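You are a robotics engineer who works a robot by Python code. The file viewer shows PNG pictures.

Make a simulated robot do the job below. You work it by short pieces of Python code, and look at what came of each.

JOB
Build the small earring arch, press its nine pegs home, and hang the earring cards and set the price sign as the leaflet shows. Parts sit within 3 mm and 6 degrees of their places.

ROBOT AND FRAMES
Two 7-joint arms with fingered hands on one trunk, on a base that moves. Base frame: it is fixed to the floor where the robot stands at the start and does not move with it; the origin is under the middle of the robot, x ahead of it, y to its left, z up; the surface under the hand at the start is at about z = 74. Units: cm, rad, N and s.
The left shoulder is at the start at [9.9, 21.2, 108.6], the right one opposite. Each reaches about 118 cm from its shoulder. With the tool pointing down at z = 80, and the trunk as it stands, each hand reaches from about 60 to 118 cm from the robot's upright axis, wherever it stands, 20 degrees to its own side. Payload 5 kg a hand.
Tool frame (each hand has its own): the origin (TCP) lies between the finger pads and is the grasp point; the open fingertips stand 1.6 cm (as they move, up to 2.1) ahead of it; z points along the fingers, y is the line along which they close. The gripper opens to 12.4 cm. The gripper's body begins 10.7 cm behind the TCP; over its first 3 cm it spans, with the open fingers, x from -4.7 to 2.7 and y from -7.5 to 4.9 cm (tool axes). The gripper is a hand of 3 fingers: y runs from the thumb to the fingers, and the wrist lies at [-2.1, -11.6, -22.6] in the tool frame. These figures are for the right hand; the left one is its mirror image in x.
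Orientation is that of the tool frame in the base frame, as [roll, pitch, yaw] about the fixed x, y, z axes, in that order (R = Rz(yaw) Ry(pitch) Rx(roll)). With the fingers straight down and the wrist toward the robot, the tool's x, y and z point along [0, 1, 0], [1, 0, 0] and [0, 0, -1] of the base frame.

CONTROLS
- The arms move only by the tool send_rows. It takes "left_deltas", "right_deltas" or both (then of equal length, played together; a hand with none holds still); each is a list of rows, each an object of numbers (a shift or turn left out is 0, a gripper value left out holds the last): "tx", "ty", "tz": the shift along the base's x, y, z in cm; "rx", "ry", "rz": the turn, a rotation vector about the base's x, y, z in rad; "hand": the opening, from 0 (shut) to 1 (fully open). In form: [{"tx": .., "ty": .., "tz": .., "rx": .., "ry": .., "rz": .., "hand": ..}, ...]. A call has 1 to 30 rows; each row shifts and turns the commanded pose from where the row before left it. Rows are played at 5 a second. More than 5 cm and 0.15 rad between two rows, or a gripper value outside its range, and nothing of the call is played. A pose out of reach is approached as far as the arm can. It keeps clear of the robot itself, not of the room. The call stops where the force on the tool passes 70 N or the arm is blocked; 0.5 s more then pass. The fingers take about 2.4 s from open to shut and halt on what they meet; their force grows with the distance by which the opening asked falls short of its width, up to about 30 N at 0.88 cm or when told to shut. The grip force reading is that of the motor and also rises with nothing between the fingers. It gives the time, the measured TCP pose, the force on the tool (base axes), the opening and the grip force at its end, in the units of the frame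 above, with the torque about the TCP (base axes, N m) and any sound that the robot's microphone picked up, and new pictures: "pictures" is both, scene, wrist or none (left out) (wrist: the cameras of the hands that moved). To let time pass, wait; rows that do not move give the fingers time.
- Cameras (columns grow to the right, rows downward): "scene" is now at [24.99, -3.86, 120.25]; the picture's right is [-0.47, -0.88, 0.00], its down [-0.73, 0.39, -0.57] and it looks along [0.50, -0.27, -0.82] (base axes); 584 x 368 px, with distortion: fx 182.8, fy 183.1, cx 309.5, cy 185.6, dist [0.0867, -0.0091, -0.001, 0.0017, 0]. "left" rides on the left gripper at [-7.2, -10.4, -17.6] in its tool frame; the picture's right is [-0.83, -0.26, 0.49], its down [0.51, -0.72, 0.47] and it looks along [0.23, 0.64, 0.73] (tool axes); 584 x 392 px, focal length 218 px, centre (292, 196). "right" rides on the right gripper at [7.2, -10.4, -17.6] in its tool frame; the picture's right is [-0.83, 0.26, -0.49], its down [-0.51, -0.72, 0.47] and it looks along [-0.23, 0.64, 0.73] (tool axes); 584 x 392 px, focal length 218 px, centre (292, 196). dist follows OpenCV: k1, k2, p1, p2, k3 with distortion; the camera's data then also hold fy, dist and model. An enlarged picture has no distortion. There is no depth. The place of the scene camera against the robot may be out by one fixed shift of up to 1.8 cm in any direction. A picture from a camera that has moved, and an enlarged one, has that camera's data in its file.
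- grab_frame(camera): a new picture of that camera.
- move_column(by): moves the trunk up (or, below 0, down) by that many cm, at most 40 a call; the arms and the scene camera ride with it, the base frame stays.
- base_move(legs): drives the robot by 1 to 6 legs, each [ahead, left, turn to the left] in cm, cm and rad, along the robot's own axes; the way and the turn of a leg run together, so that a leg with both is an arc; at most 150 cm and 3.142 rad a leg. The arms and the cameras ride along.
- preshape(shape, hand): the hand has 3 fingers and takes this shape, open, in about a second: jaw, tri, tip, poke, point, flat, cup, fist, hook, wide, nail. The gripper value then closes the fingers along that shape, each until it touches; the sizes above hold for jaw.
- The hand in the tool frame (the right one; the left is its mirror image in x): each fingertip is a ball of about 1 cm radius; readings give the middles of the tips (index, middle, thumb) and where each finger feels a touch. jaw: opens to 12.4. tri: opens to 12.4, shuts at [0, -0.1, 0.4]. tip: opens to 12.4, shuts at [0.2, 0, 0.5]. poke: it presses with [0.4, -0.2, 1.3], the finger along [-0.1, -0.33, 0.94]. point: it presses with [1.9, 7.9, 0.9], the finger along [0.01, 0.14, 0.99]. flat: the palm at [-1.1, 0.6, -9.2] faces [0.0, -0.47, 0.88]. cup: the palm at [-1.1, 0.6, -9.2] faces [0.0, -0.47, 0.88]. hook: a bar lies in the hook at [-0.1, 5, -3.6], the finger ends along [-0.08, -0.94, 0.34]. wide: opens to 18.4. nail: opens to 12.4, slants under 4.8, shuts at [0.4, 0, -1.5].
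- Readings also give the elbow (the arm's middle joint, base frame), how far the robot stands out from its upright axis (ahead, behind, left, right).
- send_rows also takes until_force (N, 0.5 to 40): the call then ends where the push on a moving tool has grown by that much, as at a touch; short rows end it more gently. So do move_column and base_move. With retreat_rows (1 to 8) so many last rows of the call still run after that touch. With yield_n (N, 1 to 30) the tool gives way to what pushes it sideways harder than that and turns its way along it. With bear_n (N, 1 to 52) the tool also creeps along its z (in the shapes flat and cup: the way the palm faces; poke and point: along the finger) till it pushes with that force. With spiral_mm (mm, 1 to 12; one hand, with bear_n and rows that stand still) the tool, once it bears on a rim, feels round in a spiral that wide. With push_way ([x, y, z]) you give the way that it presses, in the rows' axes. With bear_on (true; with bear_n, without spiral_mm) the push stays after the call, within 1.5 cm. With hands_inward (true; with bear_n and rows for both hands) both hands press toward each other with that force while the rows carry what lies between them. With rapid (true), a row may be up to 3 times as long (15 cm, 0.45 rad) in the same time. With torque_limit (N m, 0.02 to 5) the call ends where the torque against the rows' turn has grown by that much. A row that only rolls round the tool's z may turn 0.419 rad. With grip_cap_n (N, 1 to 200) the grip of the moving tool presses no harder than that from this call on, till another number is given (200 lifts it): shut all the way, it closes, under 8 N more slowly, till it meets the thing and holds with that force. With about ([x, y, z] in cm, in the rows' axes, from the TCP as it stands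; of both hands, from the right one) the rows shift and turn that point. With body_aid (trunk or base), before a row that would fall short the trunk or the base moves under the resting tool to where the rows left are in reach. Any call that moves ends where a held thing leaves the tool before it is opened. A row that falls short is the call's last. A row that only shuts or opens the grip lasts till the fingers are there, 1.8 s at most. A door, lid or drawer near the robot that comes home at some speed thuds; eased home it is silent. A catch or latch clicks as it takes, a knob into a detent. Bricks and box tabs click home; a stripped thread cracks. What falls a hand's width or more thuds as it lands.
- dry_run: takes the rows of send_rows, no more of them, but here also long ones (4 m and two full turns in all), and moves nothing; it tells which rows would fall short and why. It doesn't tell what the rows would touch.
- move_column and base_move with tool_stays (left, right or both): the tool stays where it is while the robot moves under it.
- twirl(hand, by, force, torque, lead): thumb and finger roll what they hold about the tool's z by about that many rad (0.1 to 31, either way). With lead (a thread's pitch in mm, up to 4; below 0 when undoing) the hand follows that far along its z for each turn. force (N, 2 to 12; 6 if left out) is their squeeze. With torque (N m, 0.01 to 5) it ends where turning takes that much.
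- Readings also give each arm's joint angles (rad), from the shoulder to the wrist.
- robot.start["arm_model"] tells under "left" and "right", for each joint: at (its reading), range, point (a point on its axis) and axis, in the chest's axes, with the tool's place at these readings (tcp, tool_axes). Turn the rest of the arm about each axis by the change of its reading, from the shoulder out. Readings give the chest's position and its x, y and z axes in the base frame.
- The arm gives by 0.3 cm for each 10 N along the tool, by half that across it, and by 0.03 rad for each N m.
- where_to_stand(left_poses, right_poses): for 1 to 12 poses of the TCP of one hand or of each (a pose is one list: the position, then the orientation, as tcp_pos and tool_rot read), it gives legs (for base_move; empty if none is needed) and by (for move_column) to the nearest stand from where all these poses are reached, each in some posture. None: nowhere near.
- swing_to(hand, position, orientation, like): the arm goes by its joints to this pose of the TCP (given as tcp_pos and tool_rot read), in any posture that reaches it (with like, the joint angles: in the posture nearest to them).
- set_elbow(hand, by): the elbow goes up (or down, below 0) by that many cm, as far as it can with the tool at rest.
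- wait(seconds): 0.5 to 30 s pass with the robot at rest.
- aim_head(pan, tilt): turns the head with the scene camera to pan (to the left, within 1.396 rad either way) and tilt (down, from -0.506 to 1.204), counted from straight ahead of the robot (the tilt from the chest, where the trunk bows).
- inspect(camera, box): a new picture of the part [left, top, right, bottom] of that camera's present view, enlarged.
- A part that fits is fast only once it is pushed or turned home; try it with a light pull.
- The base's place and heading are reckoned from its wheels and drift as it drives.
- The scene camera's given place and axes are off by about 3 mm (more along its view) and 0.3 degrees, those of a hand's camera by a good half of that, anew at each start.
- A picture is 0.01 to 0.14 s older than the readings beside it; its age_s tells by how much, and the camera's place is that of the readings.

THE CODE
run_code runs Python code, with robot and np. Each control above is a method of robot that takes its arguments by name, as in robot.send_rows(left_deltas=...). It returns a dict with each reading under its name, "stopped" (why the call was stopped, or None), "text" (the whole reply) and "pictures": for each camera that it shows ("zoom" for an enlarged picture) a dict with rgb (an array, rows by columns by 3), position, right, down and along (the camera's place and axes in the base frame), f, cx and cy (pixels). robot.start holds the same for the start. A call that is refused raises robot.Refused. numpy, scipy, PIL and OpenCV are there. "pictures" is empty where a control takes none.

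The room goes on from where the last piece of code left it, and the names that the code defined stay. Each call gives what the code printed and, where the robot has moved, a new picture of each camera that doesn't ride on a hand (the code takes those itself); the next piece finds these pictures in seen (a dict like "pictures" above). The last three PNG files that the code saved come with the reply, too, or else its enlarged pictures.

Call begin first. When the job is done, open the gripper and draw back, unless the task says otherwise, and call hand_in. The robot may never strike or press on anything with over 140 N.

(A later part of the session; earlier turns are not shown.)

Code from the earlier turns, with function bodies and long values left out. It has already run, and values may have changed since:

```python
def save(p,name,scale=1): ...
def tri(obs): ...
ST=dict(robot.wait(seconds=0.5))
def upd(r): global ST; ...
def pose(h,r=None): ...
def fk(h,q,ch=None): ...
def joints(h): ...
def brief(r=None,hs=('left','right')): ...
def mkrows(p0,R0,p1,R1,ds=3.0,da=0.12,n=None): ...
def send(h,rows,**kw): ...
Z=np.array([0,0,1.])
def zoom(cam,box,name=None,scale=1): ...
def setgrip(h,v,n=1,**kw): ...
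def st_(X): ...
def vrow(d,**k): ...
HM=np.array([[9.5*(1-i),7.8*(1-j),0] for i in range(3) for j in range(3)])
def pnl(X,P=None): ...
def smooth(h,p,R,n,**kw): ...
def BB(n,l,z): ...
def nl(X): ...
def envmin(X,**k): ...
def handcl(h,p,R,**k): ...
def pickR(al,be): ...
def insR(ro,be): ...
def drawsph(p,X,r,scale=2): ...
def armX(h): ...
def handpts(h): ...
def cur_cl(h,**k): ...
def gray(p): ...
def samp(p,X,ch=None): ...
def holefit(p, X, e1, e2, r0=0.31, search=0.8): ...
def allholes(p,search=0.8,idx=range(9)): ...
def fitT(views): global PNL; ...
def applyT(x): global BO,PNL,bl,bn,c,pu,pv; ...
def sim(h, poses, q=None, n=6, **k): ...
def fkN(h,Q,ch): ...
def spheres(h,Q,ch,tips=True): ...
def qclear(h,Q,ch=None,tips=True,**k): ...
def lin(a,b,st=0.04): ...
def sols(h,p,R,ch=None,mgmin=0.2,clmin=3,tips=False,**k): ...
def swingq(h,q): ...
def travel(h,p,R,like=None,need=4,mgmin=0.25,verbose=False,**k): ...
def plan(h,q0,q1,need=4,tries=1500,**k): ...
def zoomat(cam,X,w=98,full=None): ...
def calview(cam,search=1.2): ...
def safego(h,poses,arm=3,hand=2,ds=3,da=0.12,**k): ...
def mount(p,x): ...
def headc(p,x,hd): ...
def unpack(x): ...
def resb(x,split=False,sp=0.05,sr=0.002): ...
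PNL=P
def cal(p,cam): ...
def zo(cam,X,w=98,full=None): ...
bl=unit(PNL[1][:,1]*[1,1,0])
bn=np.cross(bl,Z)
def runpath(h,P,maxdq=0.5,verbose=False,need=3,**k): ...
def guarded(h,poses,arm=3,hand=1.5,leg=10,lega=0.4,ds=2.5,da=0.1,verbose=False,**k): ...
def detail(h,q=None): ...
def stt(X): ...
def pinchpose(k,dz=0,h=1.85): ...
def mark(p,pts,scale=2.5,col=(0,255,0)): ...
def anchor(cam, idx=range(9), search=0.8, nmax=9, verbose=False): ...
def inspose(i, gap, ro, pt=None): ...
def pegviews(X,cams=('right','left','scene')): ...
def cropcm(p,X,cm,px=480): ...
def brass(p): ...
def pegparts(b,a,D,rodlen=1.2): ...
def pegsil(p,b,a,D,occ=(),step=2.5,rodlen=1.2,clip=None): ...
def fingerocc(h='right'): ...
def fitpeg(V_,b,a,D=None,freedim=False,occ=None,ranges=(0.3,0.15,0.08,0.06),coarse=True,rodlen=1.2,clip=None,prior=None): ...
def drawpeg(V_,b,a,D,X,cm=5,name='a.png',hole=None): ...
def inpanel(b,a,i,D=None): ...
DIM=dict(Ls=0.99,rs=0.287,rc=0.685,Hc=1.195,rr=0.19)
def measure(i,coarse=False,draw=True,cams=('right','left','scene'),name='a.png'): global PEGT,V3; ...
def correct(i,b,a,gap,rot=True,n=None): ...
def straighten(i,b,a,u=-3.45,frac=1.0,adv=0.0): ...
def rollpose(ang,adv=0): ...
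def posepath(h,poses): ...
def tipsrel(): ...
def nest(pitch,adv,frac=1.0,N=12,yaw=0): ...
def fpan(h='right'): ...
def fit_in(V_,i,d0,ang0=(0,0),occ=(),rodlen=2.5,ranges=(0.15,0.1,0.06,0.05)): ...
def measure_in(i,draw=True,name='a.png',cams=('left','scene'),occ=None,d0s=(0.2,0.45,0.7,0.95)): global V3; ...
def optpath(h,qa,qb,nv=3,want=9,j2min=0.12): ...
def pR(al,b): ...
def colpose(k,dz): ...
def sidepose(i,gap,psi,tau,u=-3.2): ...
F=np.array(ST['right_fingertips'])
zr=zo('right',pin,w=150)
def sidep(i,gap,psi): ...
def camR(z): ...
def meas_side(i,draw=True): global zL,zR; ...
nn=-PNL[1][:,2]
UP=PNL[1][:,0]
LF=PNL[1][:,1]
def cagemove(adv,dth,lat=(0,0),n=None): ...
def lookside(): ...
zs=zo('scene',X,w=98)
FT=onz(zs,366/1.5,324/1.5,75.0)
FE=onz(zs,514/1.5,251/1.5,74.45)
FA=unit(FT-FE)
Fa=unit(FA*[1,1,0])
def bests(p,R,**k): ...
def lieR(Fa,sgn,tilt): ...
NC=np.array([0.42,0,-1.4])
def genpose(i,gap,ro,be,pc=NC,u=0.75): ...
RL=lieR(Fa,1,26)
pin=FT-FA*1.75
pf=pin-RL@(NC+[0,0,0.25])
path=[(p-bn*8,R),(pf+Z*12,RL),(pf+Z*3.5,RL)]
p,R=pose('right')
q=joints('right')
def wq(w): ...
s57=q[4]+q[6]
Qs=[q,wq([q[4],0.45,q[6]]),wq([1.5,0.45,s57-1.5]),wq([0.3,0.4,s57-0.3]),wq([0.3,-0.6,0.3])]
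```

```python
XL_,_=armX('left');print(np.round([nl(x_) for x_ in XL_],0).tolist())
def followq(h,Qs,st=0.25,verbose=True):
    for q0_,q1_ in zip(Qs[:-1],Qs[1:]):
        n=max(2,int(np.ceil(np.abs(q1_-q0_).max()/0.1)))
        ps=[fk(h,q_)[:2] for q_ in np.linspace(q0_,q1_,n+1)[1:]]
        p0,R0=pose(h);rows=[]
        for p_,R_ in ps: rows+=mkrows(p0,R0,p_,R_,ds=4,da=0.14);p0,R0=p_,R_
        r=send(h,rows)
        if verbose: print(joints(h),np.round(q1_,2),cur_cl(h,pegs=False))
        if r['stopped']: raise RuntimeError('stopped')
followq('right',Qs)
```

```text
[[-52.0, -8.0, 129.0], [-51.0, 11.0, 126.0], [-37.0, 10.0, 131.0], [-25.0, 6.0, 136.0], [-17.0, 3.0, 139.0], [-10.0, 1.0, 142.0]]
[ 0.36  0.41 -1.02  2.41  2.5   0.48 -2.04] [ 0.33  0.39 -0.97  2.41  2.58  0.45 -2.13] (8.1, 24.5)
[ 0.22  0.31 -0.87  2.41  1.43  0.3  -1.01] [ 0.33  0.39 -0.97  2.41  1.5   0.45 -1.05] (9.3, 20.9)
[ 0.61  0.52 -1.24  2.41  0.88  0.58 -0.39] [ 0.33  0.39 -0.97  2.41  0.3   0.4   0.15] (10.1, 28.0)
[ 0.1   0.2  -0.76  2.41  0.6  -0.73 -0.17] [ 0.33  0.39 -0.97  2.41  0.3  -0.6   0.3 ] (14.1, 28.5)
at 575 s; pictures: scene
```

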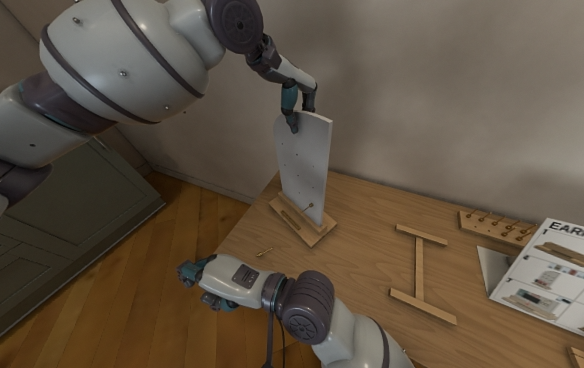

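```python
path=[(pf+Z*14-bn*3,RL),(pf+Z*3.5,RL)]
print(sim('right',path,pegs=False))
guarded('right',path,pegs=False,verbose=True,hand=1.0)
p,R=pose('right');F=np.array(ST['right_fingertips'])
zr=zo('right',pin,w=150);zs=zo('scene',pin,w=98)
save(np.hstack([mark(z,[FT,FE,pin,p+R@F[0],p+R@F[2]],1.5)[:552] for z in (zr,zs)]),'a.png')
print([ (np.round(x_,1), np.round(envmin(R@x_[:3]+p)-x_[3],1)) for x_ in handpts('right')])
```

```text
{'arm': 8.6, 'hand': 4.7, 'mg': 0.12, 'err': 0.0, 'q': array([ 0.24, -0.03, -0.47,  1.94,  0.31, -1.22,  0.17])}
   [ 0.21  0.2  -0.75  2.35  0.41 -0.92  0.19] (10.2, 24.4) pred 14.9
   [ 0.37  0.21 -0.78  2.26  0.32 -1.14  0.48] (7.0, 20.5) pred 9.5
   [ 0.55  0.22 -0.81  2.1   0.38 -1.32  0.7 ] (8.0, 15.4) pred 6.7
   [ 0.51  0.27 -0.81  2.03  0.38 -1.2   0.66] (7.8, 10.0) pred 7.7
   [ 0.48  0.29 -0.81  1.94  0.39 -1.08  0.62] (7.6, 4.8) pred 7.7
[(array([  7.4, -11. , -18.3,   2. ]), np.float64(17.2)), (array([  3.5,  -9. , -17. ,   1.2]), np.float64(14.6)), (array([  0. ,   4. , -10. ,   1.6]), np.float64(10.4)), (array([ -2. ,   4. , -10. ,   1.6]), np.float64(9.0)), (array([  0. ,  -3.5, -10. ,   2. ]), np.float64(10.0)), (array([ -1.,  -5., -15.,   3.]), np.float64(8.9)), (array([ -1.5,   0. , -12.5,   2.5]), np.float64(9.0)), (array([ 0. ,  4. , -4. ,  1.2]), np.float64(5.4)), (array([-1.4,  4. , -4. ,  1.2]), np.float64(4.8)), (array([ 0. , -4. , -6. ,  1.2]), np.float64(7.2))]
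at 580 s; pictures: scene, a.png
```

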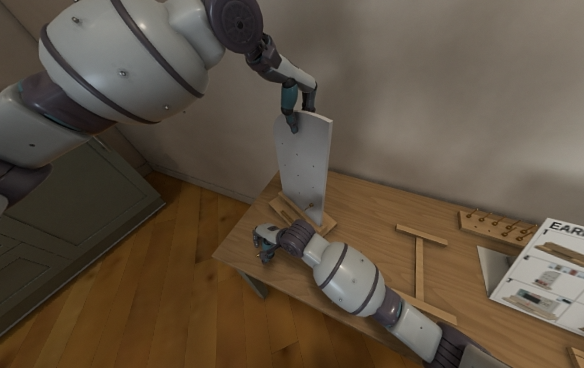

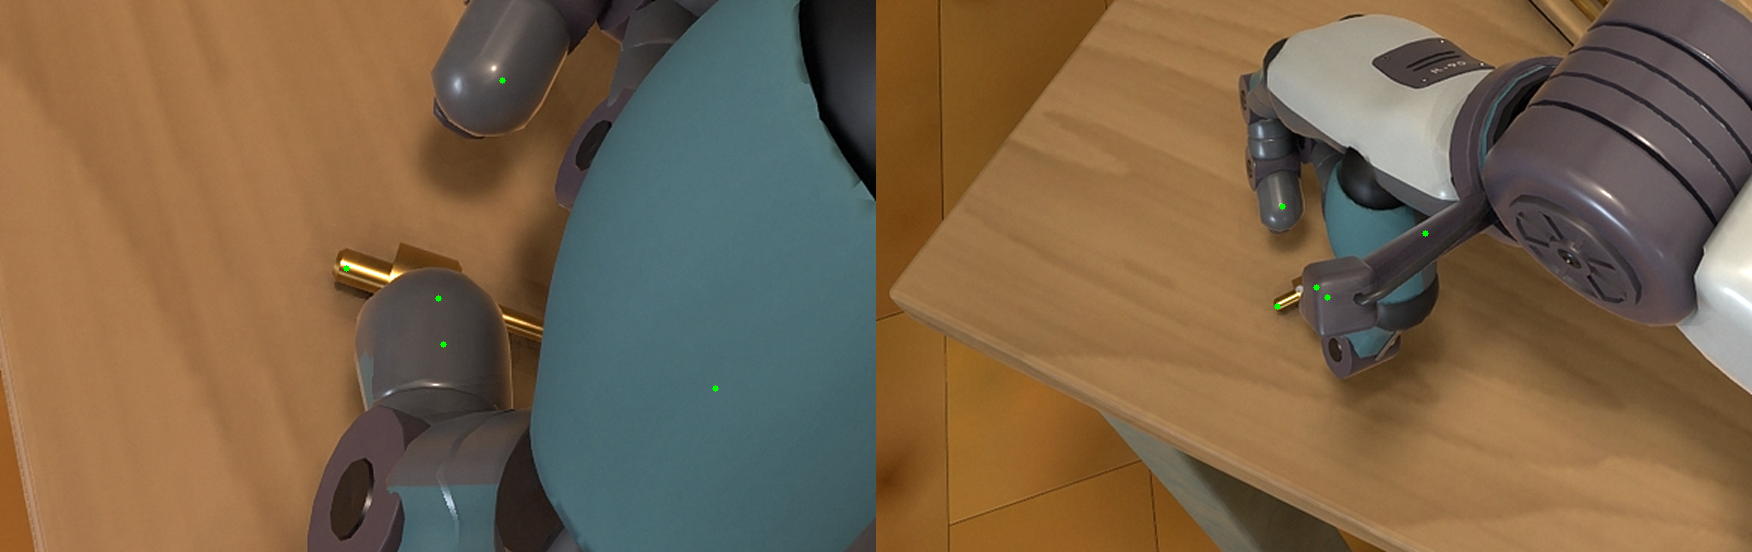

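```python
smooth('right',pf+Z*1.0+FA*0.05,RL,8)
r=send('right',[vrow(-Z*0.1)]*16,until_force=2.5);brief(hs=('right',))
p,R=pose('right');F=np.array(ST['right_fingertips']);print(F,[ (p+R@f_)[2] for f_ in F],[ (p+R@f_-FT)@FA for f_ in F])
zr=zo('right',pin,w=130);zs=zo('scene',pin,w=98)
save(np.hstack([mark(z,[FT,FE,pin,p+R@F[0],p+R@F[2]],1.5)[:552] for z in (zr,zs)]),'a.png')
```

```text
STOP: stopped in row 13 (right hand): the force on the tool changed by as much as was asked; the commanded pose now lies on the row's line, as far along as the tool got
R p [36.96 30.08 73.4 ] rot [3.141, -0.457, 2.354] F [-0.2, -0.6, 0.8] M [0.04, 0.01, 0.0] op 2.79 gf 0.1
  t 584.7 stopped stopped in row 13 (right hand): the force on the tool changed by as much as was asked; the commanded pose now lies on the row's line, as far along as the tool got | left_touch: [[-0.92, 0.35, 0.5], [1.57, 0.25, 0.59], [-0.01, -0.85, 0.33]] | right_touch: [-, -, [-0.34, -1.74, -0.58]] | stopped in row 13 (right hand): the force on the tool changed by as much as was asked; the commanded pose now lies on the row's line, as far along as the tool got
[[ 0.53  2.29 -1.49]
 [-1.24 -0.41 -5.72]
 [ 0.28 -2.57 -1.69]] [np.float64(74.97218104366131), np.float64(77.98563654037865), np.float64(75.03875786357014)] [np.float64(-1.549605420869136), np.float64(-4.75387986736197), np.float64(-1.858118521437621)]
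at 585 s; pictures: scene, a.png
```

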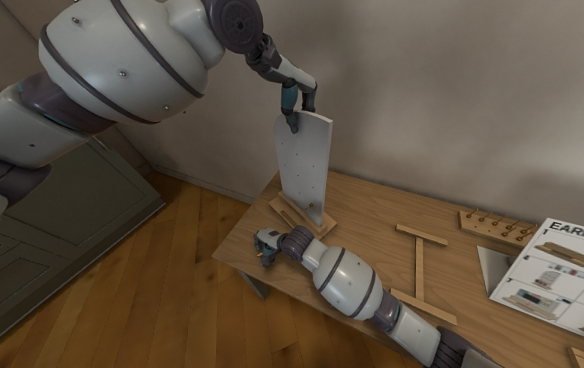

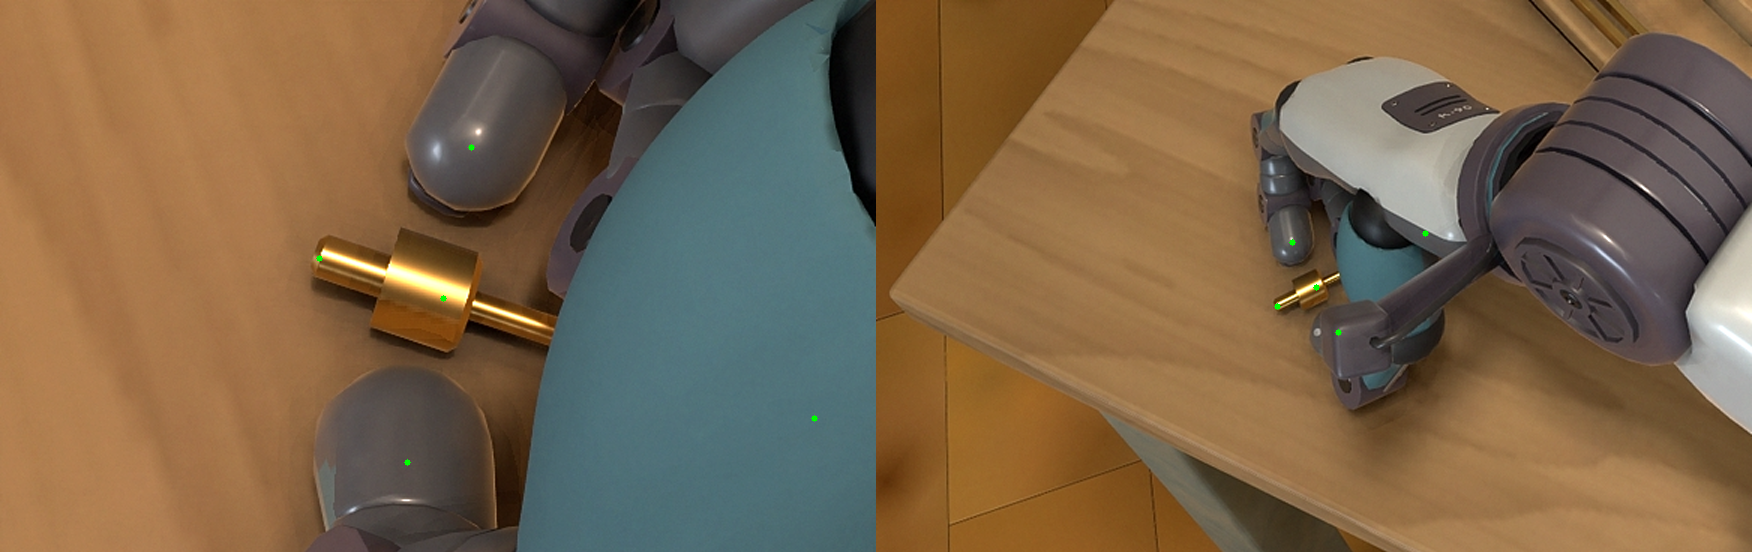

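```python
print(tri([(zr,320/1.5,258/1.5),(zs,(1277-876)/1.5,306/1.5)]))
r=send('right',[{}]*6,bear_n=3.5,push_way=[0,0,-1]);brief(hs=('right',))
p,R=pose('right');F=np.array(ST['right_fingertips']);print(F,[ (p+R@f_)[2] for f_ in F],[ (p+R@f_-FT)@FA for f_ in F])
print([None if t_ is None else np.round(p+R@t_,2) for t_ in ST['right_touch']])
```

```text
(array([35.97, 31.06, 74.8 ]), [0.010216613933951216, 0.010216613933942806])
R p [36.97 30.08 73.37] rot [3.141, -0.457, 2.354] F [-0.1, 0.0, 3.9] M [-0.09, 0.01, 0.03] op 2.72 gf 0.0
  t 586.2 stopped None | left_mean force: [0.44, 0.33, -0.09] | left_touch: [[-0.86, 0.29, 0.49], [1.65, 0.34, 0.56], [0.02, -0.92, 0.34]] | right_mean force: [-0.47, -0.59, 3.61] | right_touch: [[-0.2, 1.67, -0.65], -, [-0.32, -2.04, -0.57]]
[[ 0.45  2.27 -1.46]
 [-1.24 -0.41 -5.72]
 [ 0.28 -2.53 -1.65]] [np.float64(74.87994836598895), np.float64(77.95563654037865), np.float64(74.97288393099458)] [np.float64(-1.6223781874678038), np.float64(-4.763305019983948), np.float64(-1.8527980614529351)]
[array([38.48, 30.93, 73.87]), None, array([35.9 , 28.26, 73.74])]
at 586 s; pictures: scene
```

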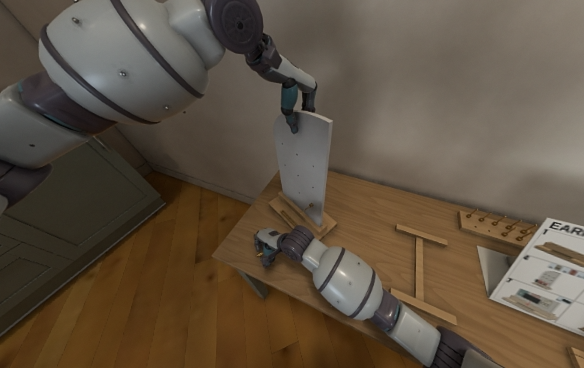

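```python
r=send('right',[{'hand':0.0}]+[{}]*8,bear_n=3.5,push_way=[0,0,-1]);brief(hs=('right',));print(ST['right_fingertips'])
z1=zo('right',pin,w=130)
r=send('right',[vrow(Z*0.25)]*4+[{}]);brief(hs=('right',));print(ST['right_fingertips'])
p,R=pose('right');z2=zo('right',p+R@NC,w=130)
for k in range(3):
    r=upd(robot.wait(seconds=5));print(ST['right_opening'],ST['right_grip_force'],ST.get('right_touch'),ST['right_fingertips'][0],ST['right_fingertips'][2])
z3=zo('right',p+R@NC,w=130)
save(np.hstack([mark(z,[FT,FE],1) for z in (z1,z2,z3)]),'a.png')
```

```text
R p [36.94 30.13 73.48] rot [3.141, -0.457, 2.354] F [-1.0, -0.9, 4.0] M [-0.07, 0.03, -0.02] op 0.6 gf 15.2
  t 588.5 stopped None | left_mean force: [0.25, 0.75, -0.09] | left_touch: [[-0.86, 0.3, 0.54], [1.55, 0.3, 0.47], [-0.01, -0.94, 0.45]] | right_mean force: [-0.64, -0.35, 2.75] | right_touch: [[0.5, 0.37, -1.38], -, [0.36, -0.97, -1.3]]
[[0.73, 0.96, -1.33], [-1.27, -0.38, -6.86], [0.35, -1.74, -1.71]]
R p [36.91 30.03 74.32] rot [3.141, -0.457, 2.354] F [0.2, 0.5, -0.2] M [0.0, 0.01, 0.0] op 0.52 gf 6.6
  t 589.8 stopped None | left_touch: [[-0.96, 0.26, 0.5], [1.6, 0.29, 0.4], [0.0, -0.87, 0.4]] | right_touch: [[0.43, 0.34, -1.19], -, [0.34, -0.92, -1.43]]
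[[0.62, 1.11, -1.46], [-1.22, -0.36, -7.07], [0.35, -1.74, -1.71]]
0.52 7.4 [[0.42, 0.45, -1.23], None, [0.37, -0.87, -1.38]] [0.62, 1.11, -1.46] [0.35, -1.74, -1.71]
0.58 6.6 [[0.57, 0.38, -1.24], None, [0.43, -0.88, -1.38]] [0.62, 1.11, -1.46] [0.53, -1.64, -1.7]
0.58 6.9 [[0.51, 0.47, -1.23], None, [0.39, -0.81, -1.38]] [0.62, 1.11, -1.46] [0.53, -1.64, -1.7]
at 605 s; pictures: scene, a.png
```

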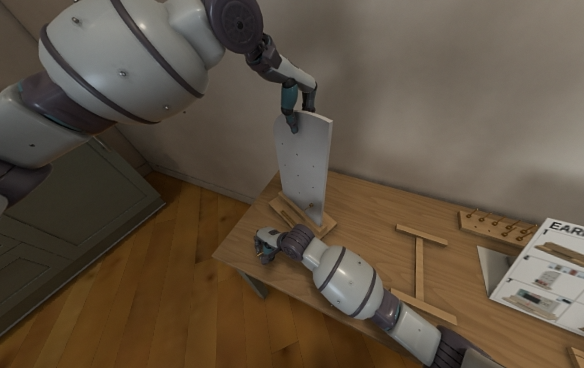

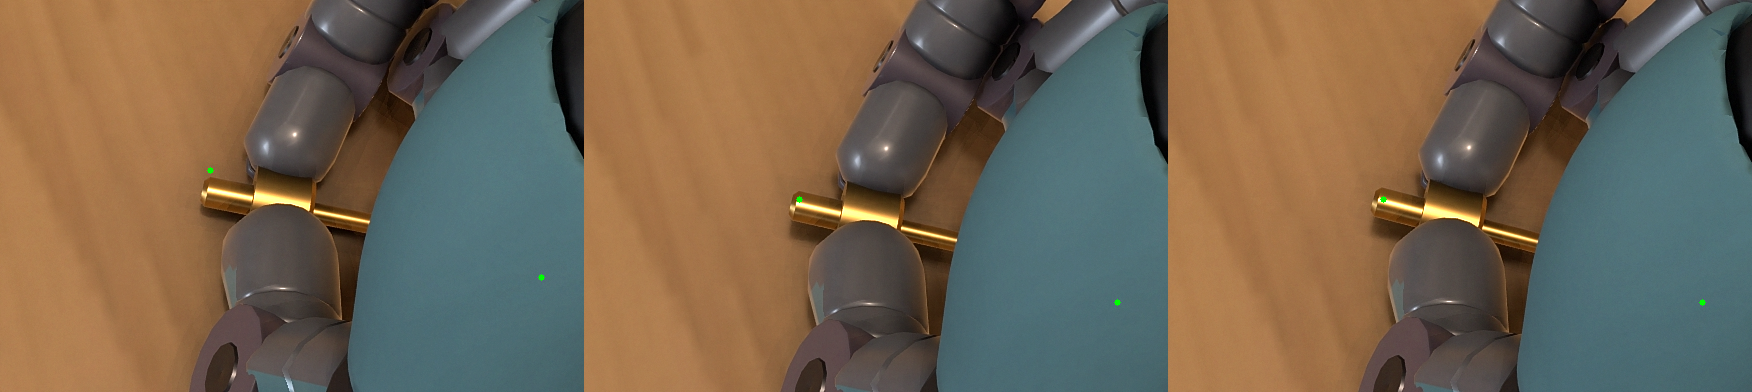

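```python
zs_=[]
for k in range(3):
    r=upd(robot.wait(seconds=10));print(ST['right_opening'],ST['right_grip_force'],ST.get('right_touch'),ST['right_fingertips'][0],ST['right_fingertips'][2])
    zs_.append(zoom('right',[222,215,342,296]) if False else zo('right',p+R@NC,w=130))
save(np.hstack([mark(z,[FT,FE],1) for z in zs_]),'a.png')
```

```text
0.59 6.9 [[0.52, 0.47, -1.29], None, [0.38, -0.9, -1.39]] [0.62, 1.11, -1.46] [0.53, -1.64, -1.7]
0.6 7.0 [[0.49, 0.43, -1.4], None, [0.38, -0.94, -1.3]] [0.62, 1.11, -1.46] [0.53, -1.64, -1.7]
0.59 7.1 [[0.45, 0.36, -1.31], None, [0.27, -0.91, -1.45]] [0.62, 1.11, -1.46] [0.33, -1.74, -1.69]
at 635 s; pictures: scene, a.png
```

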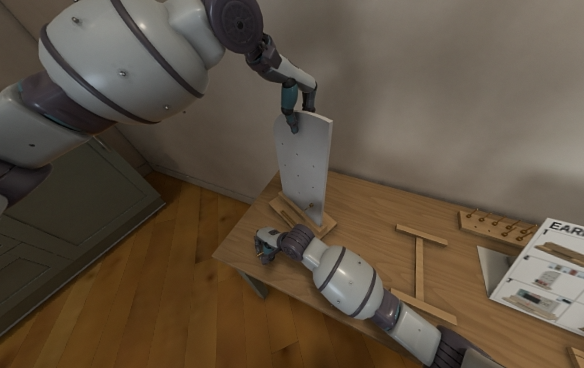

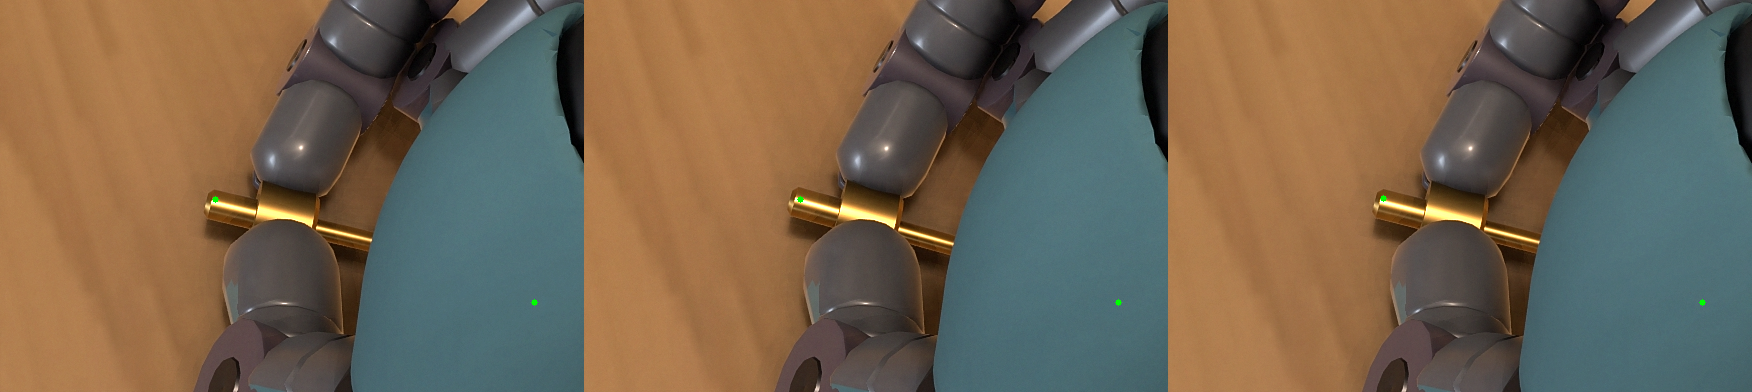

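```python
p,R=pose('right')
a_t=R.T@FA;PEGT=dict(a=a_t,b=np.array([0.45,-0.25,-1.2])+a_t*0.65);print(PEGT)
RO2=np.radians(75)
Rf=inspose(2,4,RO2)[1]
def Rb(be): return insR(RO2,np.radians(be))
path=[(p+Z*8,R),(BB(-19,-8,88),Rb(85)),(BB(-14,-8,95),Rb(45)),(BB(-9,-8,102),Rb(0)),(BB(-7,-8,107),Rb(-40)),inspose(2,4,RO2)]
for k in range(1,len(path)+1): print(k,sim('right',path[:k]))
print(sim('right',path+[inspose(2,0,RO2)],pegs=False))
def peg8clear(p,R,i=8):
    S_=np.array([pnl(HM[i]+[0,0,w_]) for w_ in np.linspace(0,6,7)]);P=handpts('right');W=np.vstack([P,[[-2.1,-11.6,-22.6,5.0]],[[-1.6,-8.5,-18.5,4.0]]]);X_=W[:,:3]@R.T+p
    return np.round((np.linalg.norm(X_[:,None]-S_[None],axis=2).min(1)-W[:,3]-0.3),1)
print(peg8clear(*inspose(2,0,RO2)))
```

```text
{'a': array([0.93, 0.  , 0.37]), 'b': array([ 1.05, -0.25, -0.96])}
1 {'arm': 4.4, 'hand': 3.1, 'mg': 0.49, 'err': 0.0, 'q': array([ 0.51,  0.27, -0.8 ,  2.02,  0.4 , -1.18,  0.65])}
2 {'arm': 3.9, 'hand': 3.1, 'mg': 0.21, 'err': 0.0, 'q': array([ 0.82,  0.27, -0.99,  2.09,  0.39, -1.8 ,  0.49])}
3 {'arm': 1.9, 'hand': 3.1, 'mg': 0.03, 'err': 0.0, 'q': array([ 1.55,  0.24, -1.74,  2.13,  0.51, -1.97,  0.79])}
4 {'arm': 1.3, 'hand': 3.1, 'mg': 0.03, 'err': 0.0, 'q': array([ 2.16, -0.29, -2.44,  2.11,  0.83, -1.98,  1.11])}
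5 {'arm': 1.3, 'hand': 3.1, 'mg': 0.03, 'err': 10.6, 'q': array([ 2.32, -0.37, -2.54,  2.17,  0.71, -1.98,  0.73])}
6 {'arm': 1.3, 'hand': -0.8, 'mg': 0.03, 'err': 18.0, 'q': array([ 2.44, -0.37, -2.54,  2.25,  0.53, -1.98,  0.37])}
{'arm': 1.3, 'hand': 0.4, 'mg': 0.03, 'err': 19.5, 'q': array([ 2.45, -0.37, -2.54,  2.25,  0.59, -1.98,  0.42])}
[13.4 12.4  8.5  9.2 10.9  8.2  7.  14.4 14.9 15.  11.7  9.5]
at 635 s; pictures: none, as the robot has not moved
```

```python
smooth('right',p+Z*5,R,10);print(ST['right_grip_force'],ST.get('right_touch'))
q=joints('right')
tg=inspose(2,6,RO2)
Q,mg,cl=sols('right',*tg,mgmin=0.25,clmin=5,pegs=False);d=np.linalg.norm(Q-q,axis=1);j=d.argmin();qt=Q[j];print(np.round(qt,2),mg[j],cl[j])
for s in np.linspace(0,1,9):
    q_=q+(qt-q)*s;p_,R_=fk('right',q_)[:2];print(round(s,2),np.round(nl(p_),1),np.round(st_(p_)[:2],1),np.round(qclear('right',q_[None],pegs=False),1),np.round(qclear('right',q_[None]),1),np.round(R_@a_t,2))
```

```text
7.0 [[0.5, 0.43, -1.33], None, [0.28, -0.85, -1.43]]
[ 0.76  0.56 -1.32  2.04 -1.61 -1.15 -0.85] 0.47169018377061755 6.356082996576446
0.0 [-23.9  -3.   79.2] [-21.2  56.6] [0.1] [0.1] [-0.7   0.71  0.08]
0.12 [-18.2  -2.4  77.8] [-15.8  54.8] [-1.4] [-1.4] [-0.73  0.61 -0.3 ]
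0.25 [-12.4  -1.8  78.7] [-10.2  53. ] [-0.5] [-0.5] [-0.61  0.45 -0.65]
0.38 [-7.1 -1.2 81.7] [-5.1 51.4] [-2.8] [-3.3] [-0.36  0.25 -0.9 ]
0.5 [-3.1 -0.9 86.5] [-1.3 50. ] [-2.4] [-6.8] [-0.03  0.04 -1.  ]
0.62 [-0.9 -1.2 92.6] [ 0.5 48.8] [-4.6] [-7.1] [ 0.31 -0.16 -0.94]
0.75 [-0.8 -2.3 99.2] [ 0.2 47.8] [-4.6] [-7.4] [ 0.61 -0.34 -0.72]
0.88 [ -2.8  -4.2 105.5] [-2.5 46.8] [-2.5] [-6.7] [ 0.79 -0.47 -0.39]
1.0 [ -6.6  -7.2 110.8] [-7.1 45.7] [1.6] [-3.6] [ 0.83 -0.55 -0.02]
at 637 s; pictures: scene
```

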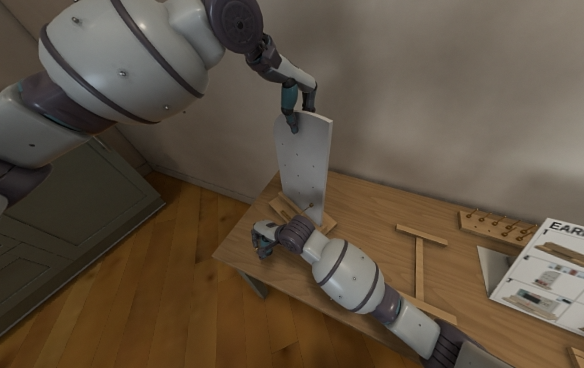

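```python
Rs_=[fk('right',q+(qt-q)*s)[1] for s in np.linspace(0,1,5)]
best_=None
for n2 in (-10,-13):
  for l2 in (-2,2):
    path=[(BB(-22,-2,85),Rs_[0]),(BB(-16,l2-1,86),Rs_[1]),(BB(n2-1,l2,92),Rs_[2]),(BB(n2,l2-2,102),Rs_[3]),tg]
    o=sim('right',path,pegs=False);o2=sim('right',path[:-1]);print(n2,l2,o,o2['arm'],o2['hand'])
```

```text
-10 -2 {'arm': 7.1, 'hand': 6.4, 'mg': 0.37, 'err': 0.0, 'q': array([ 1.25,  0.55, -1.87,  2.04, -1.38, -1.59, -0.82])} 2.2 6.9
-10 2 {'arm': 7.1, 'hand': 6.4, 'mg': 0.36, 'err': 0.0, 'q': array([ 1.29,  0.54, -1.92,  2.04, -1.36, -1.63, -0.81])} 2.2 6.9
-13 -2 {'arm': 7.1, 'hand': 6.4, 'mg': 0.33, 'err': 0.0, 'q': array([ 1.29,  0.54, -1.91,  2.04, -1.36, -1.62, -0.81])} 2.2 6.9
-13 2 {'arm': 7.1, 'hand': 6.4, 'mg': 0.32, 'err': 0.0, 'q': array([ 1.33,  0.52, -1.96,  2.04, -1.33, -1.67, -0.8 ])} 2.2 6.9
at 637 s; pictures: none, as the robot has not moved
```

```python
path=[(BB(-22,-2,85),Rs_[0]),(BB(-16,-3,86),Rs_[1]),(BB(-12,-2,92),Rs_[2]),(BB(-11,-4,102),Rs_[3]),tg,inspose(2,3,RO2)]
print([peg8clear(*w_).min() for w_ in path])
for w_ in path:
    guarded('right',[w_],pegs=False,ds=2,da=0.08,hand=1.0)
    print(joints('right'),ST['right_grip_force'],ST.get('right_touch'))
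p,R=pose('right');b0=p+R@PEGT['b'];a0=R@PEGT['a'];V3=pegviews(b0)
drawpeg(V3,b0,a0,DIM,b0,6,hole=2)
```

```text
[np.float64(8.3), np.float64(9.6), np.float64(8.5), np.float64(12.0), np.float64(9.0), np.float64(7.6)]
[ 0.56  0.27 -0.76  2.03  0.46 -1.24  0.64] 6.8 [[0.5, 0.43, -1.32], None, [0.35, -0.91, -1.42]]
[ 0.7   0.37 -1.06  2.13 -0.07 -1.32  0.37] 6.6 [[0.49, 0.37, -1.27], None, [0.32, -0.94, -1.49]]
[ 0.88  0.38 -1.38  2.11 -0.56 -1.48  0.01] 6.6 [[0.44, 0.42, -1.2], None, [0.43, -0.86, -1.41]]
[ 1.05  0.39 -1.67  2.09 -1.   -1.62 -0.44] 7.0 [[0.43, 0.46, -1.25], None, [0.42, -0.86, -1.55]]
[ 1.24  0.55 -1.86  2.04 -1.38 -1.58 -0.81] 6.7 [[0.5, 0.44, -1.23], None, [0.41, -0.74, -1.42]]
[ 1.26  0.59 -1.86  2.03 -1.37 -1.57 -0.76] 7.1 [[0.5, 0.48, -1.27], None, [0.41, -0.72, -1.36]]
at 653 s; pictures: scene, a.png
```

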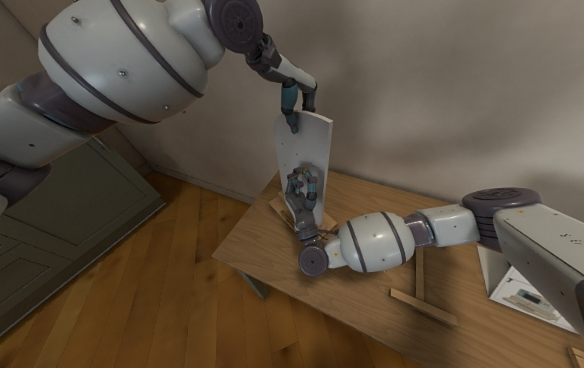

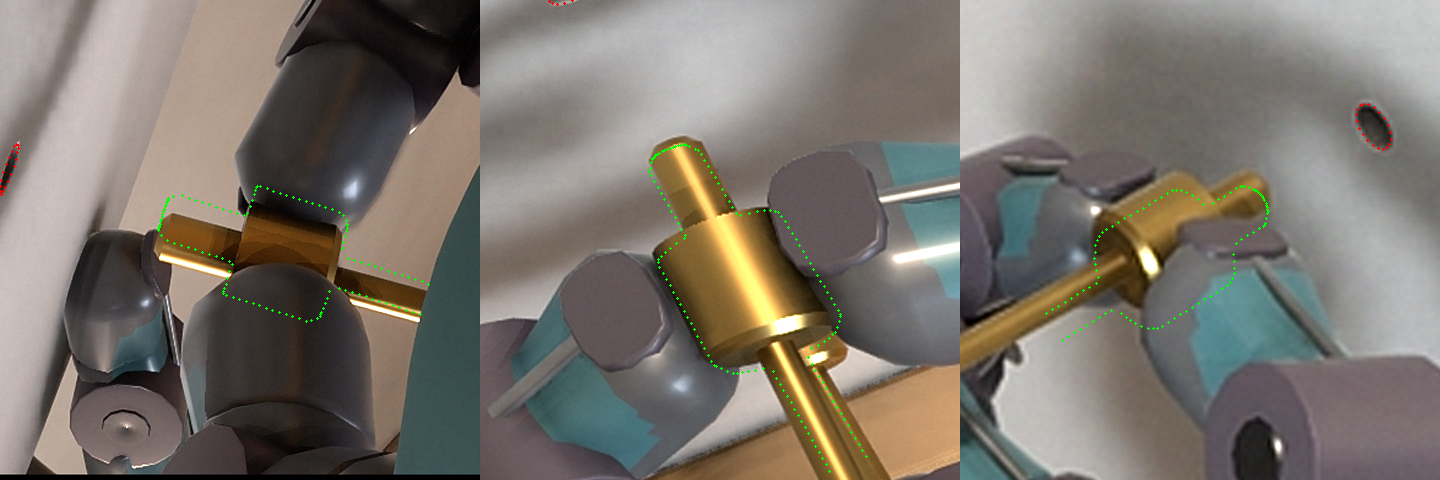

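```python
b,a,tip,ang,e=measure(2,coarse=True,draw=False)
r=correct(2,b,a,0.6);print(fpan())
b,a,tip,ang,e=measure(2,cams=('left','scene'))
```

```text
tip up 0.746 left 0.017 gap 2.949 tilt [17.3 -3.2] res 0.006 n [0, 62, 22] in tool [ 0.03 -0.34 -0.8 ] [ 0.78 -0.12  0.61]
[-0.4  0.1  0.6]
  tip up 0.148 left -0.172 gap 0.795 tilt [30.1 -6.3] res 0.005 n [58, 27] in tool [ 0.29 -0.4  -0.99] [ 0.34 -0.34  0.87]
at 655 s; pictures: scene, a.png
```

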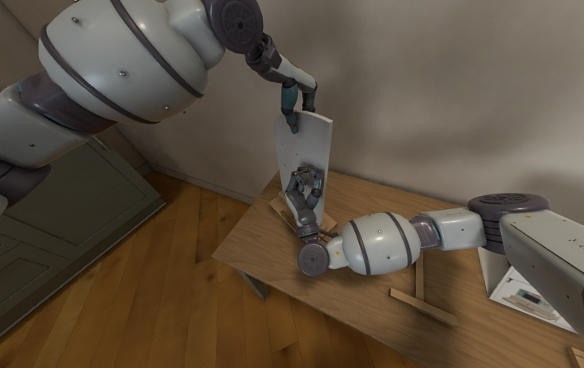

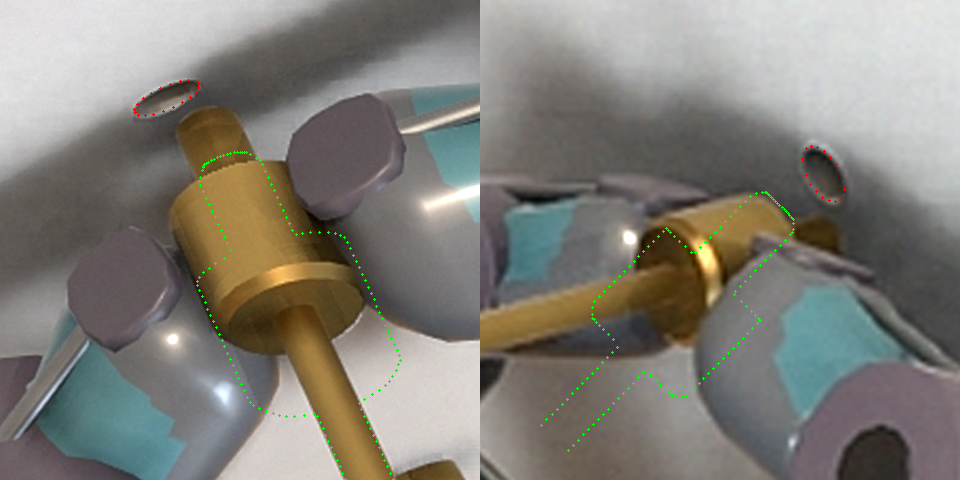

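```python
send('right',[vrow(-nn*0.4)]*3)
PEGT=dict(a=a_t,b=np.array([1.05,-0.4,-0.85]))
tg=inspose(2,2.2,RO2);smooth('right',*tg,10)
p,R=pose('right');b0=p+R@PEGT['b'];a0=R@PEGT['a'];V3=pegviews(b0-a0*1.2)
b,a,D_,e,n_=fitpeg(V3,b0,a0,coarse=False,occ=(),rodlen=3.5,ranges=(0.3,0.15,0.08,0.06))
print(inpanel(b,a,2),e,n_)
drawpeg(V3,b,a,DIM,b0-a0*1.2,8,hole=2)
save(np.hstack([np.clip(128+255*cropcm(dict(v,rgb=np.repeat(np.clip(brass(v)*0.5+0.25,0,1)[...,None]*255,3,2).astype(np.uint8)),b0-a0*1.2,8)['rgb']/255.-128,0,255) for v in V3.values()]),'b.png')
```

```text
(array([ 0.28, -0.03,  1.17]), array([ 1.37, -5.07])) 0.006921724039700226 [180, 301, 109]
at 659 s; pictures: scene, a.png, b.png
```

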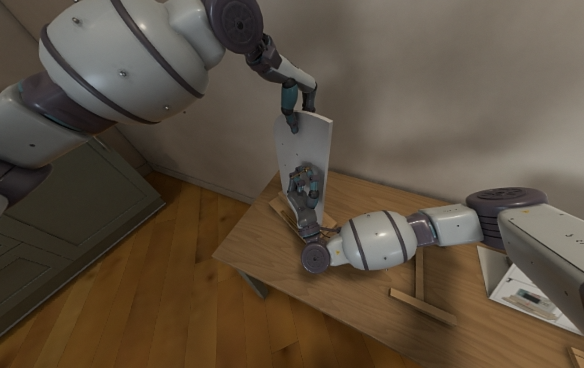

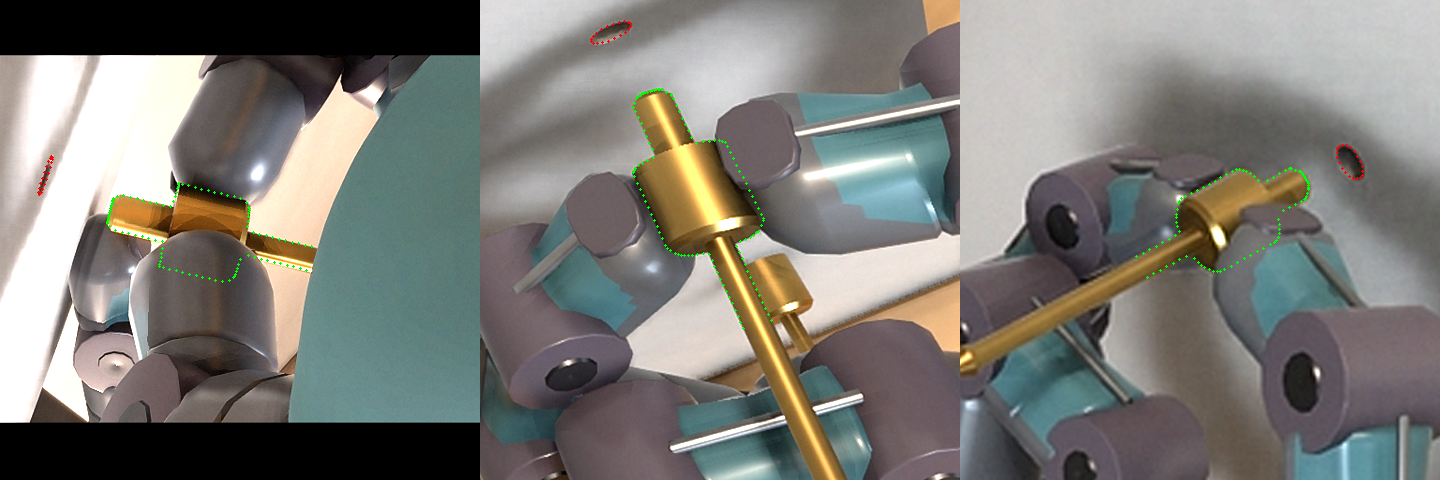

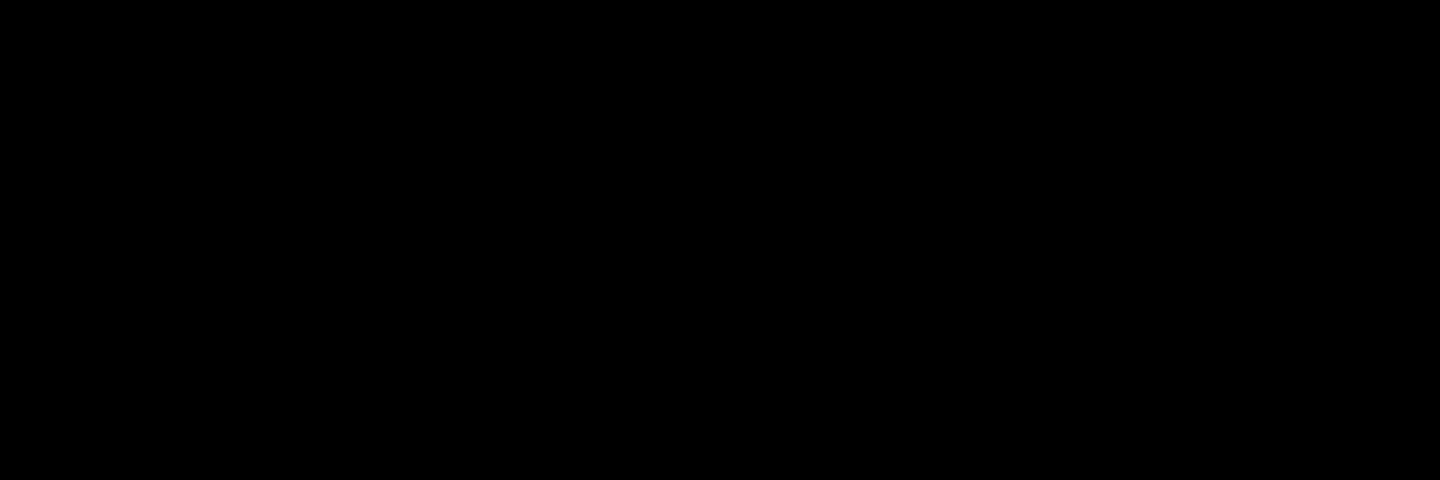

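```python
def setpeg(b,a):
    global PEGT
    p,R=pose('right');PEGT=dict(a=R.T@a,b=R.T@(b-p))
def meas(i,draw=True,cams=('right','left','scene'),rodlen=3.5,occ=(),cm=5,lim=(0.35,5),ranges=(0.25,0.12,0.08,0.06)):
    global V3
    p,R=pose('right');b0=p+R@PEGT['b'];a0=R@PEGT['a'];V3=pegviews(b0-a0*0.8,cams)
    b,a,D,e,n=fitpeg(V3,b0,a0,coarse=False,occ=occ,rodlen=rodlen,clip=(PNL[0],PNL[1][:,2]),ranges=ranges);tip,ang=inpanel(b,a,i)
    db=np.linalg.norm(b-b0);da=np.degrees(np.linalg.norm(a-a0));ok=db<lim[0] and da<lim[1] and e<0.02
    print(f'  tip up {tip[0]:.3f} left {tip[1]:.3f} gap {tip[2]:.3f} tilt {np.round(ang,1)} res {e:.3f} n {n} dev {db:.2f} {da:.1f}',ok)
    if draw or not ok: drawpeg(V3,b,a,D,b+a*0.2,cm,hole=i)
    if not ok: raise RuntimeError('doubtful fit')
    setpeg(b,a);return b,a,tip,ang
setpeg(b,a)
r=correct(2,b,a,0.4);print(fpan())
b,a,tip,ang=meas(2)
```

```text
[-0.1  0.5 -0.2]
no anchor right
  tip up -0.054 left 0.033 gap 0.448 tilt [-0.3 -0.3] res 0.007 n [279, 105] dev 0.21 0.2 True
at 660 s; pictures: scene, a.png
```

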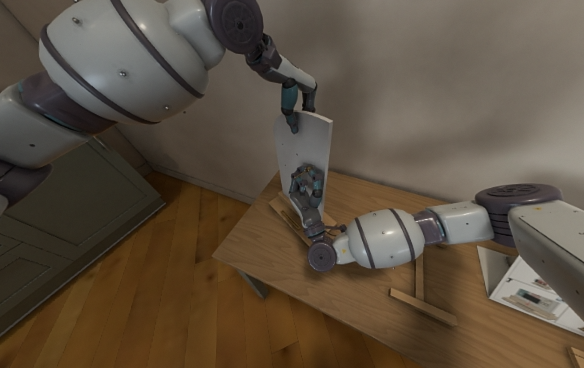

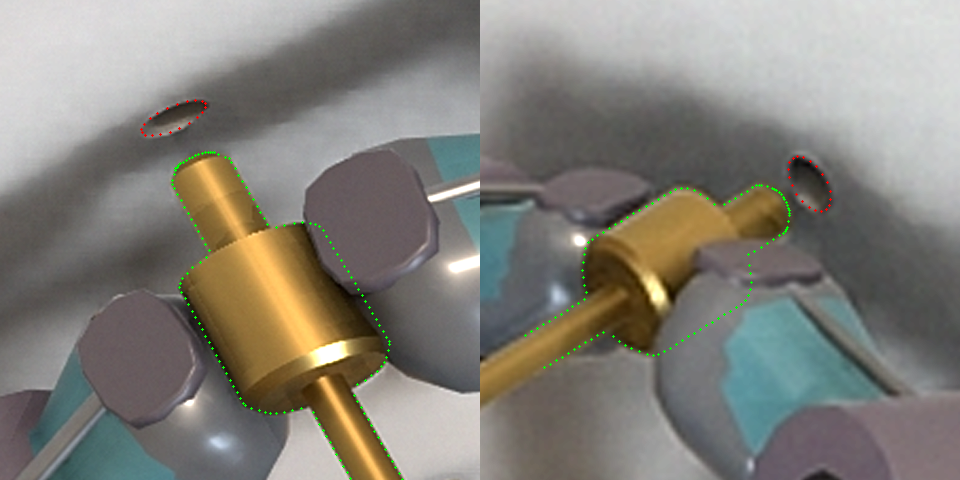

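```python
r=correct(2,b,a,0.15,rot=False)
b,a,tip,ang=meas(2,draw=False,cams=('left','scene'))
d=-tip[0]*UP-tip[1]*LF
r=send('right',[vrow(d/2)]*2+[vrow(nn*0.05)]*int(round((tip[2]+0.25)/0.05))+[{},{},{}]);print(fpan(),ST['right_grip_force'],ST.get('right_touch'))
b,a,tip,ang=meas(2,cams=('left','scene'))
```

```text
tip up 0.075 left -0.025 gap 0.079 tilt [ 0.  -0.3] res 0.009 n [289, 105] dev 0.14 0.3 True
[-0.3  0.   1.3] 6.6 [[0.5, 0.41, -1.37], None, [0.37, -0.88, -1.33]]
  tip up 0.036 left -0.006 gap -0.118 tilt [1.9 0.1] res 0.008 n [256, 82] dev 0.30 1.9 True
at 663 s; pictures: scene, a.png
```

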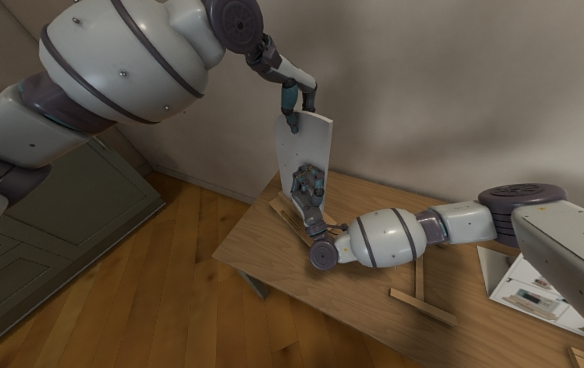

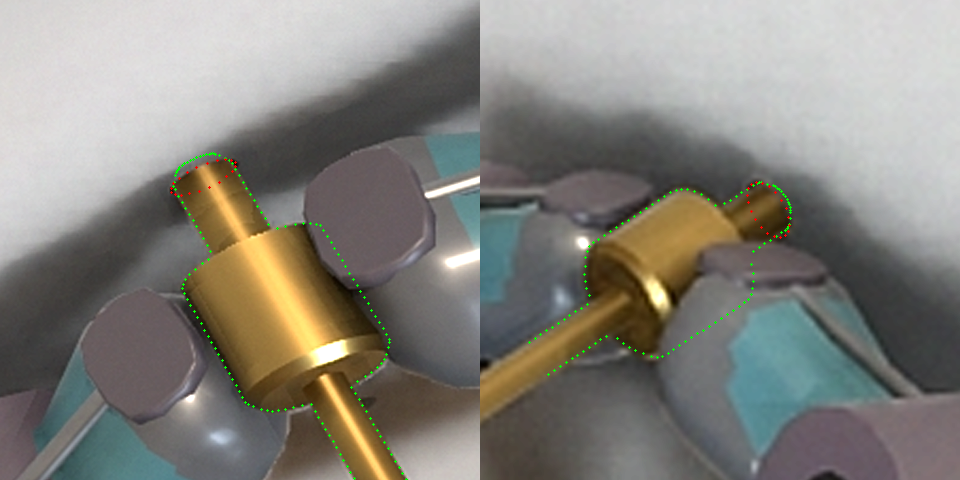

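```python
def pushstep(i,b,a,adv,u=-0.65,**kw):
    X=b+a*u;v=PNL[1].T@(X-pnl(HM[i]));d=-(v[0]*UP+v[1]*LF)*0.8+nn*adv;n=max(2,int(round(adv/0.05)))
    r=send('right',[vrow(d/n)]*n+[{},{},{}]);print('F',fpan(),ST['right_grip_force'],ST['right_opening'],ST.get('right_touch'),[l for l in r['text'].split('\n') if 'heard' in l]);return r
pushstep(2,b,a,0.25)
b,a,tip,ang=meas(2,cams=('left','scene'),lim=(0.45,6),draw=False)
pushstep(2,b,a,0.25)
b,a,tip,ang=meas(2,cams=('left','scene'),lim=(0.45,6))
```

```text
F [-0.2  0.4  3.1] 14.8 0.58 [[0.55, 0.39, -1.25], None, [0.43, -0.81, -1.34]] []
  tip up 0.083 left -0.009 gap -0.248 tilt [ 3.  -0.9] res 0.007 n [256, 83] dev 0.11 1.5 True
F [-1.5  2.3  4.9] 15.0 0.58 [[0.55, 0.45, -1.25], None, [0.29, -0.82, -1.43]] []
  tip up 0.030 left -0.014 gap -0.417 tilt [0.9 0.4] res 0.009 n [245, 79] dev 0.25 2.5 True
at 666 s; pictures: scene, a.png
```

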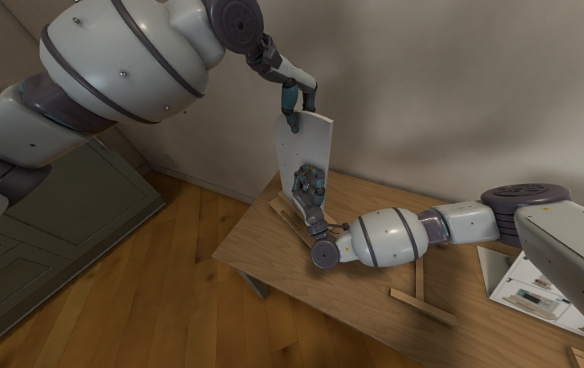

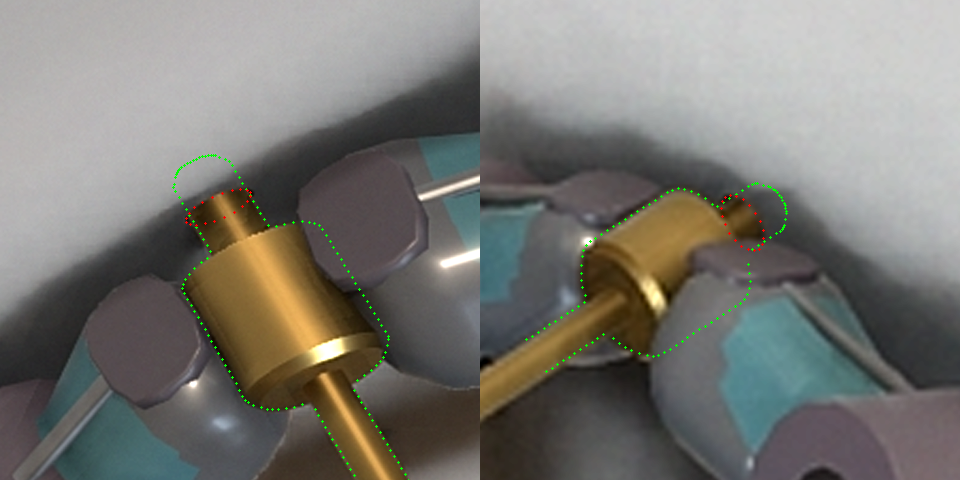

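```python
for k in range(3):
    r=pushstep(2,b,a,0.25)
    b,a,tip,ang=meas(2,cams=('left','scene'),lim=(0.45,6))
    if fpan()[2]>10 or tip[2]<-0.95: break
```

```text
F [-1.1  0.7  7. ] 15.4 0.55 [[0.48, 0.41, -1.33], None, [0.44, -0.8, -1.32]] []
  tip up -0.010 left -0.003 gap -0.507 tilt [ 1.6 -0.8] res 0.009 n [237, 78] dev 0.30 1.4 True
F [-0.7  1.6  9.9] 14.7 0.59 [[0.54, 0.4, -1.19], None, [0.47, -0.86, -1.28]] []
  tip up -0.023 left -0.011 gap -0.567 tilt [1.9 1.5] res 0.009 n [240, 76] dev 0.23 2.4 True
F [-2.8 -0.4 13.1] 14.3 0.61 [[0.46, 0.39, -1.3], None, [0.62, -0.8, -1.18]] []
  tip up -0.038 left -0.004 gap -0.599 tilt [1.3 0.5] res 0.010 n [240, 77] dev 0.21 1.2 True
at 672 s; pictures: scene, a.png
```

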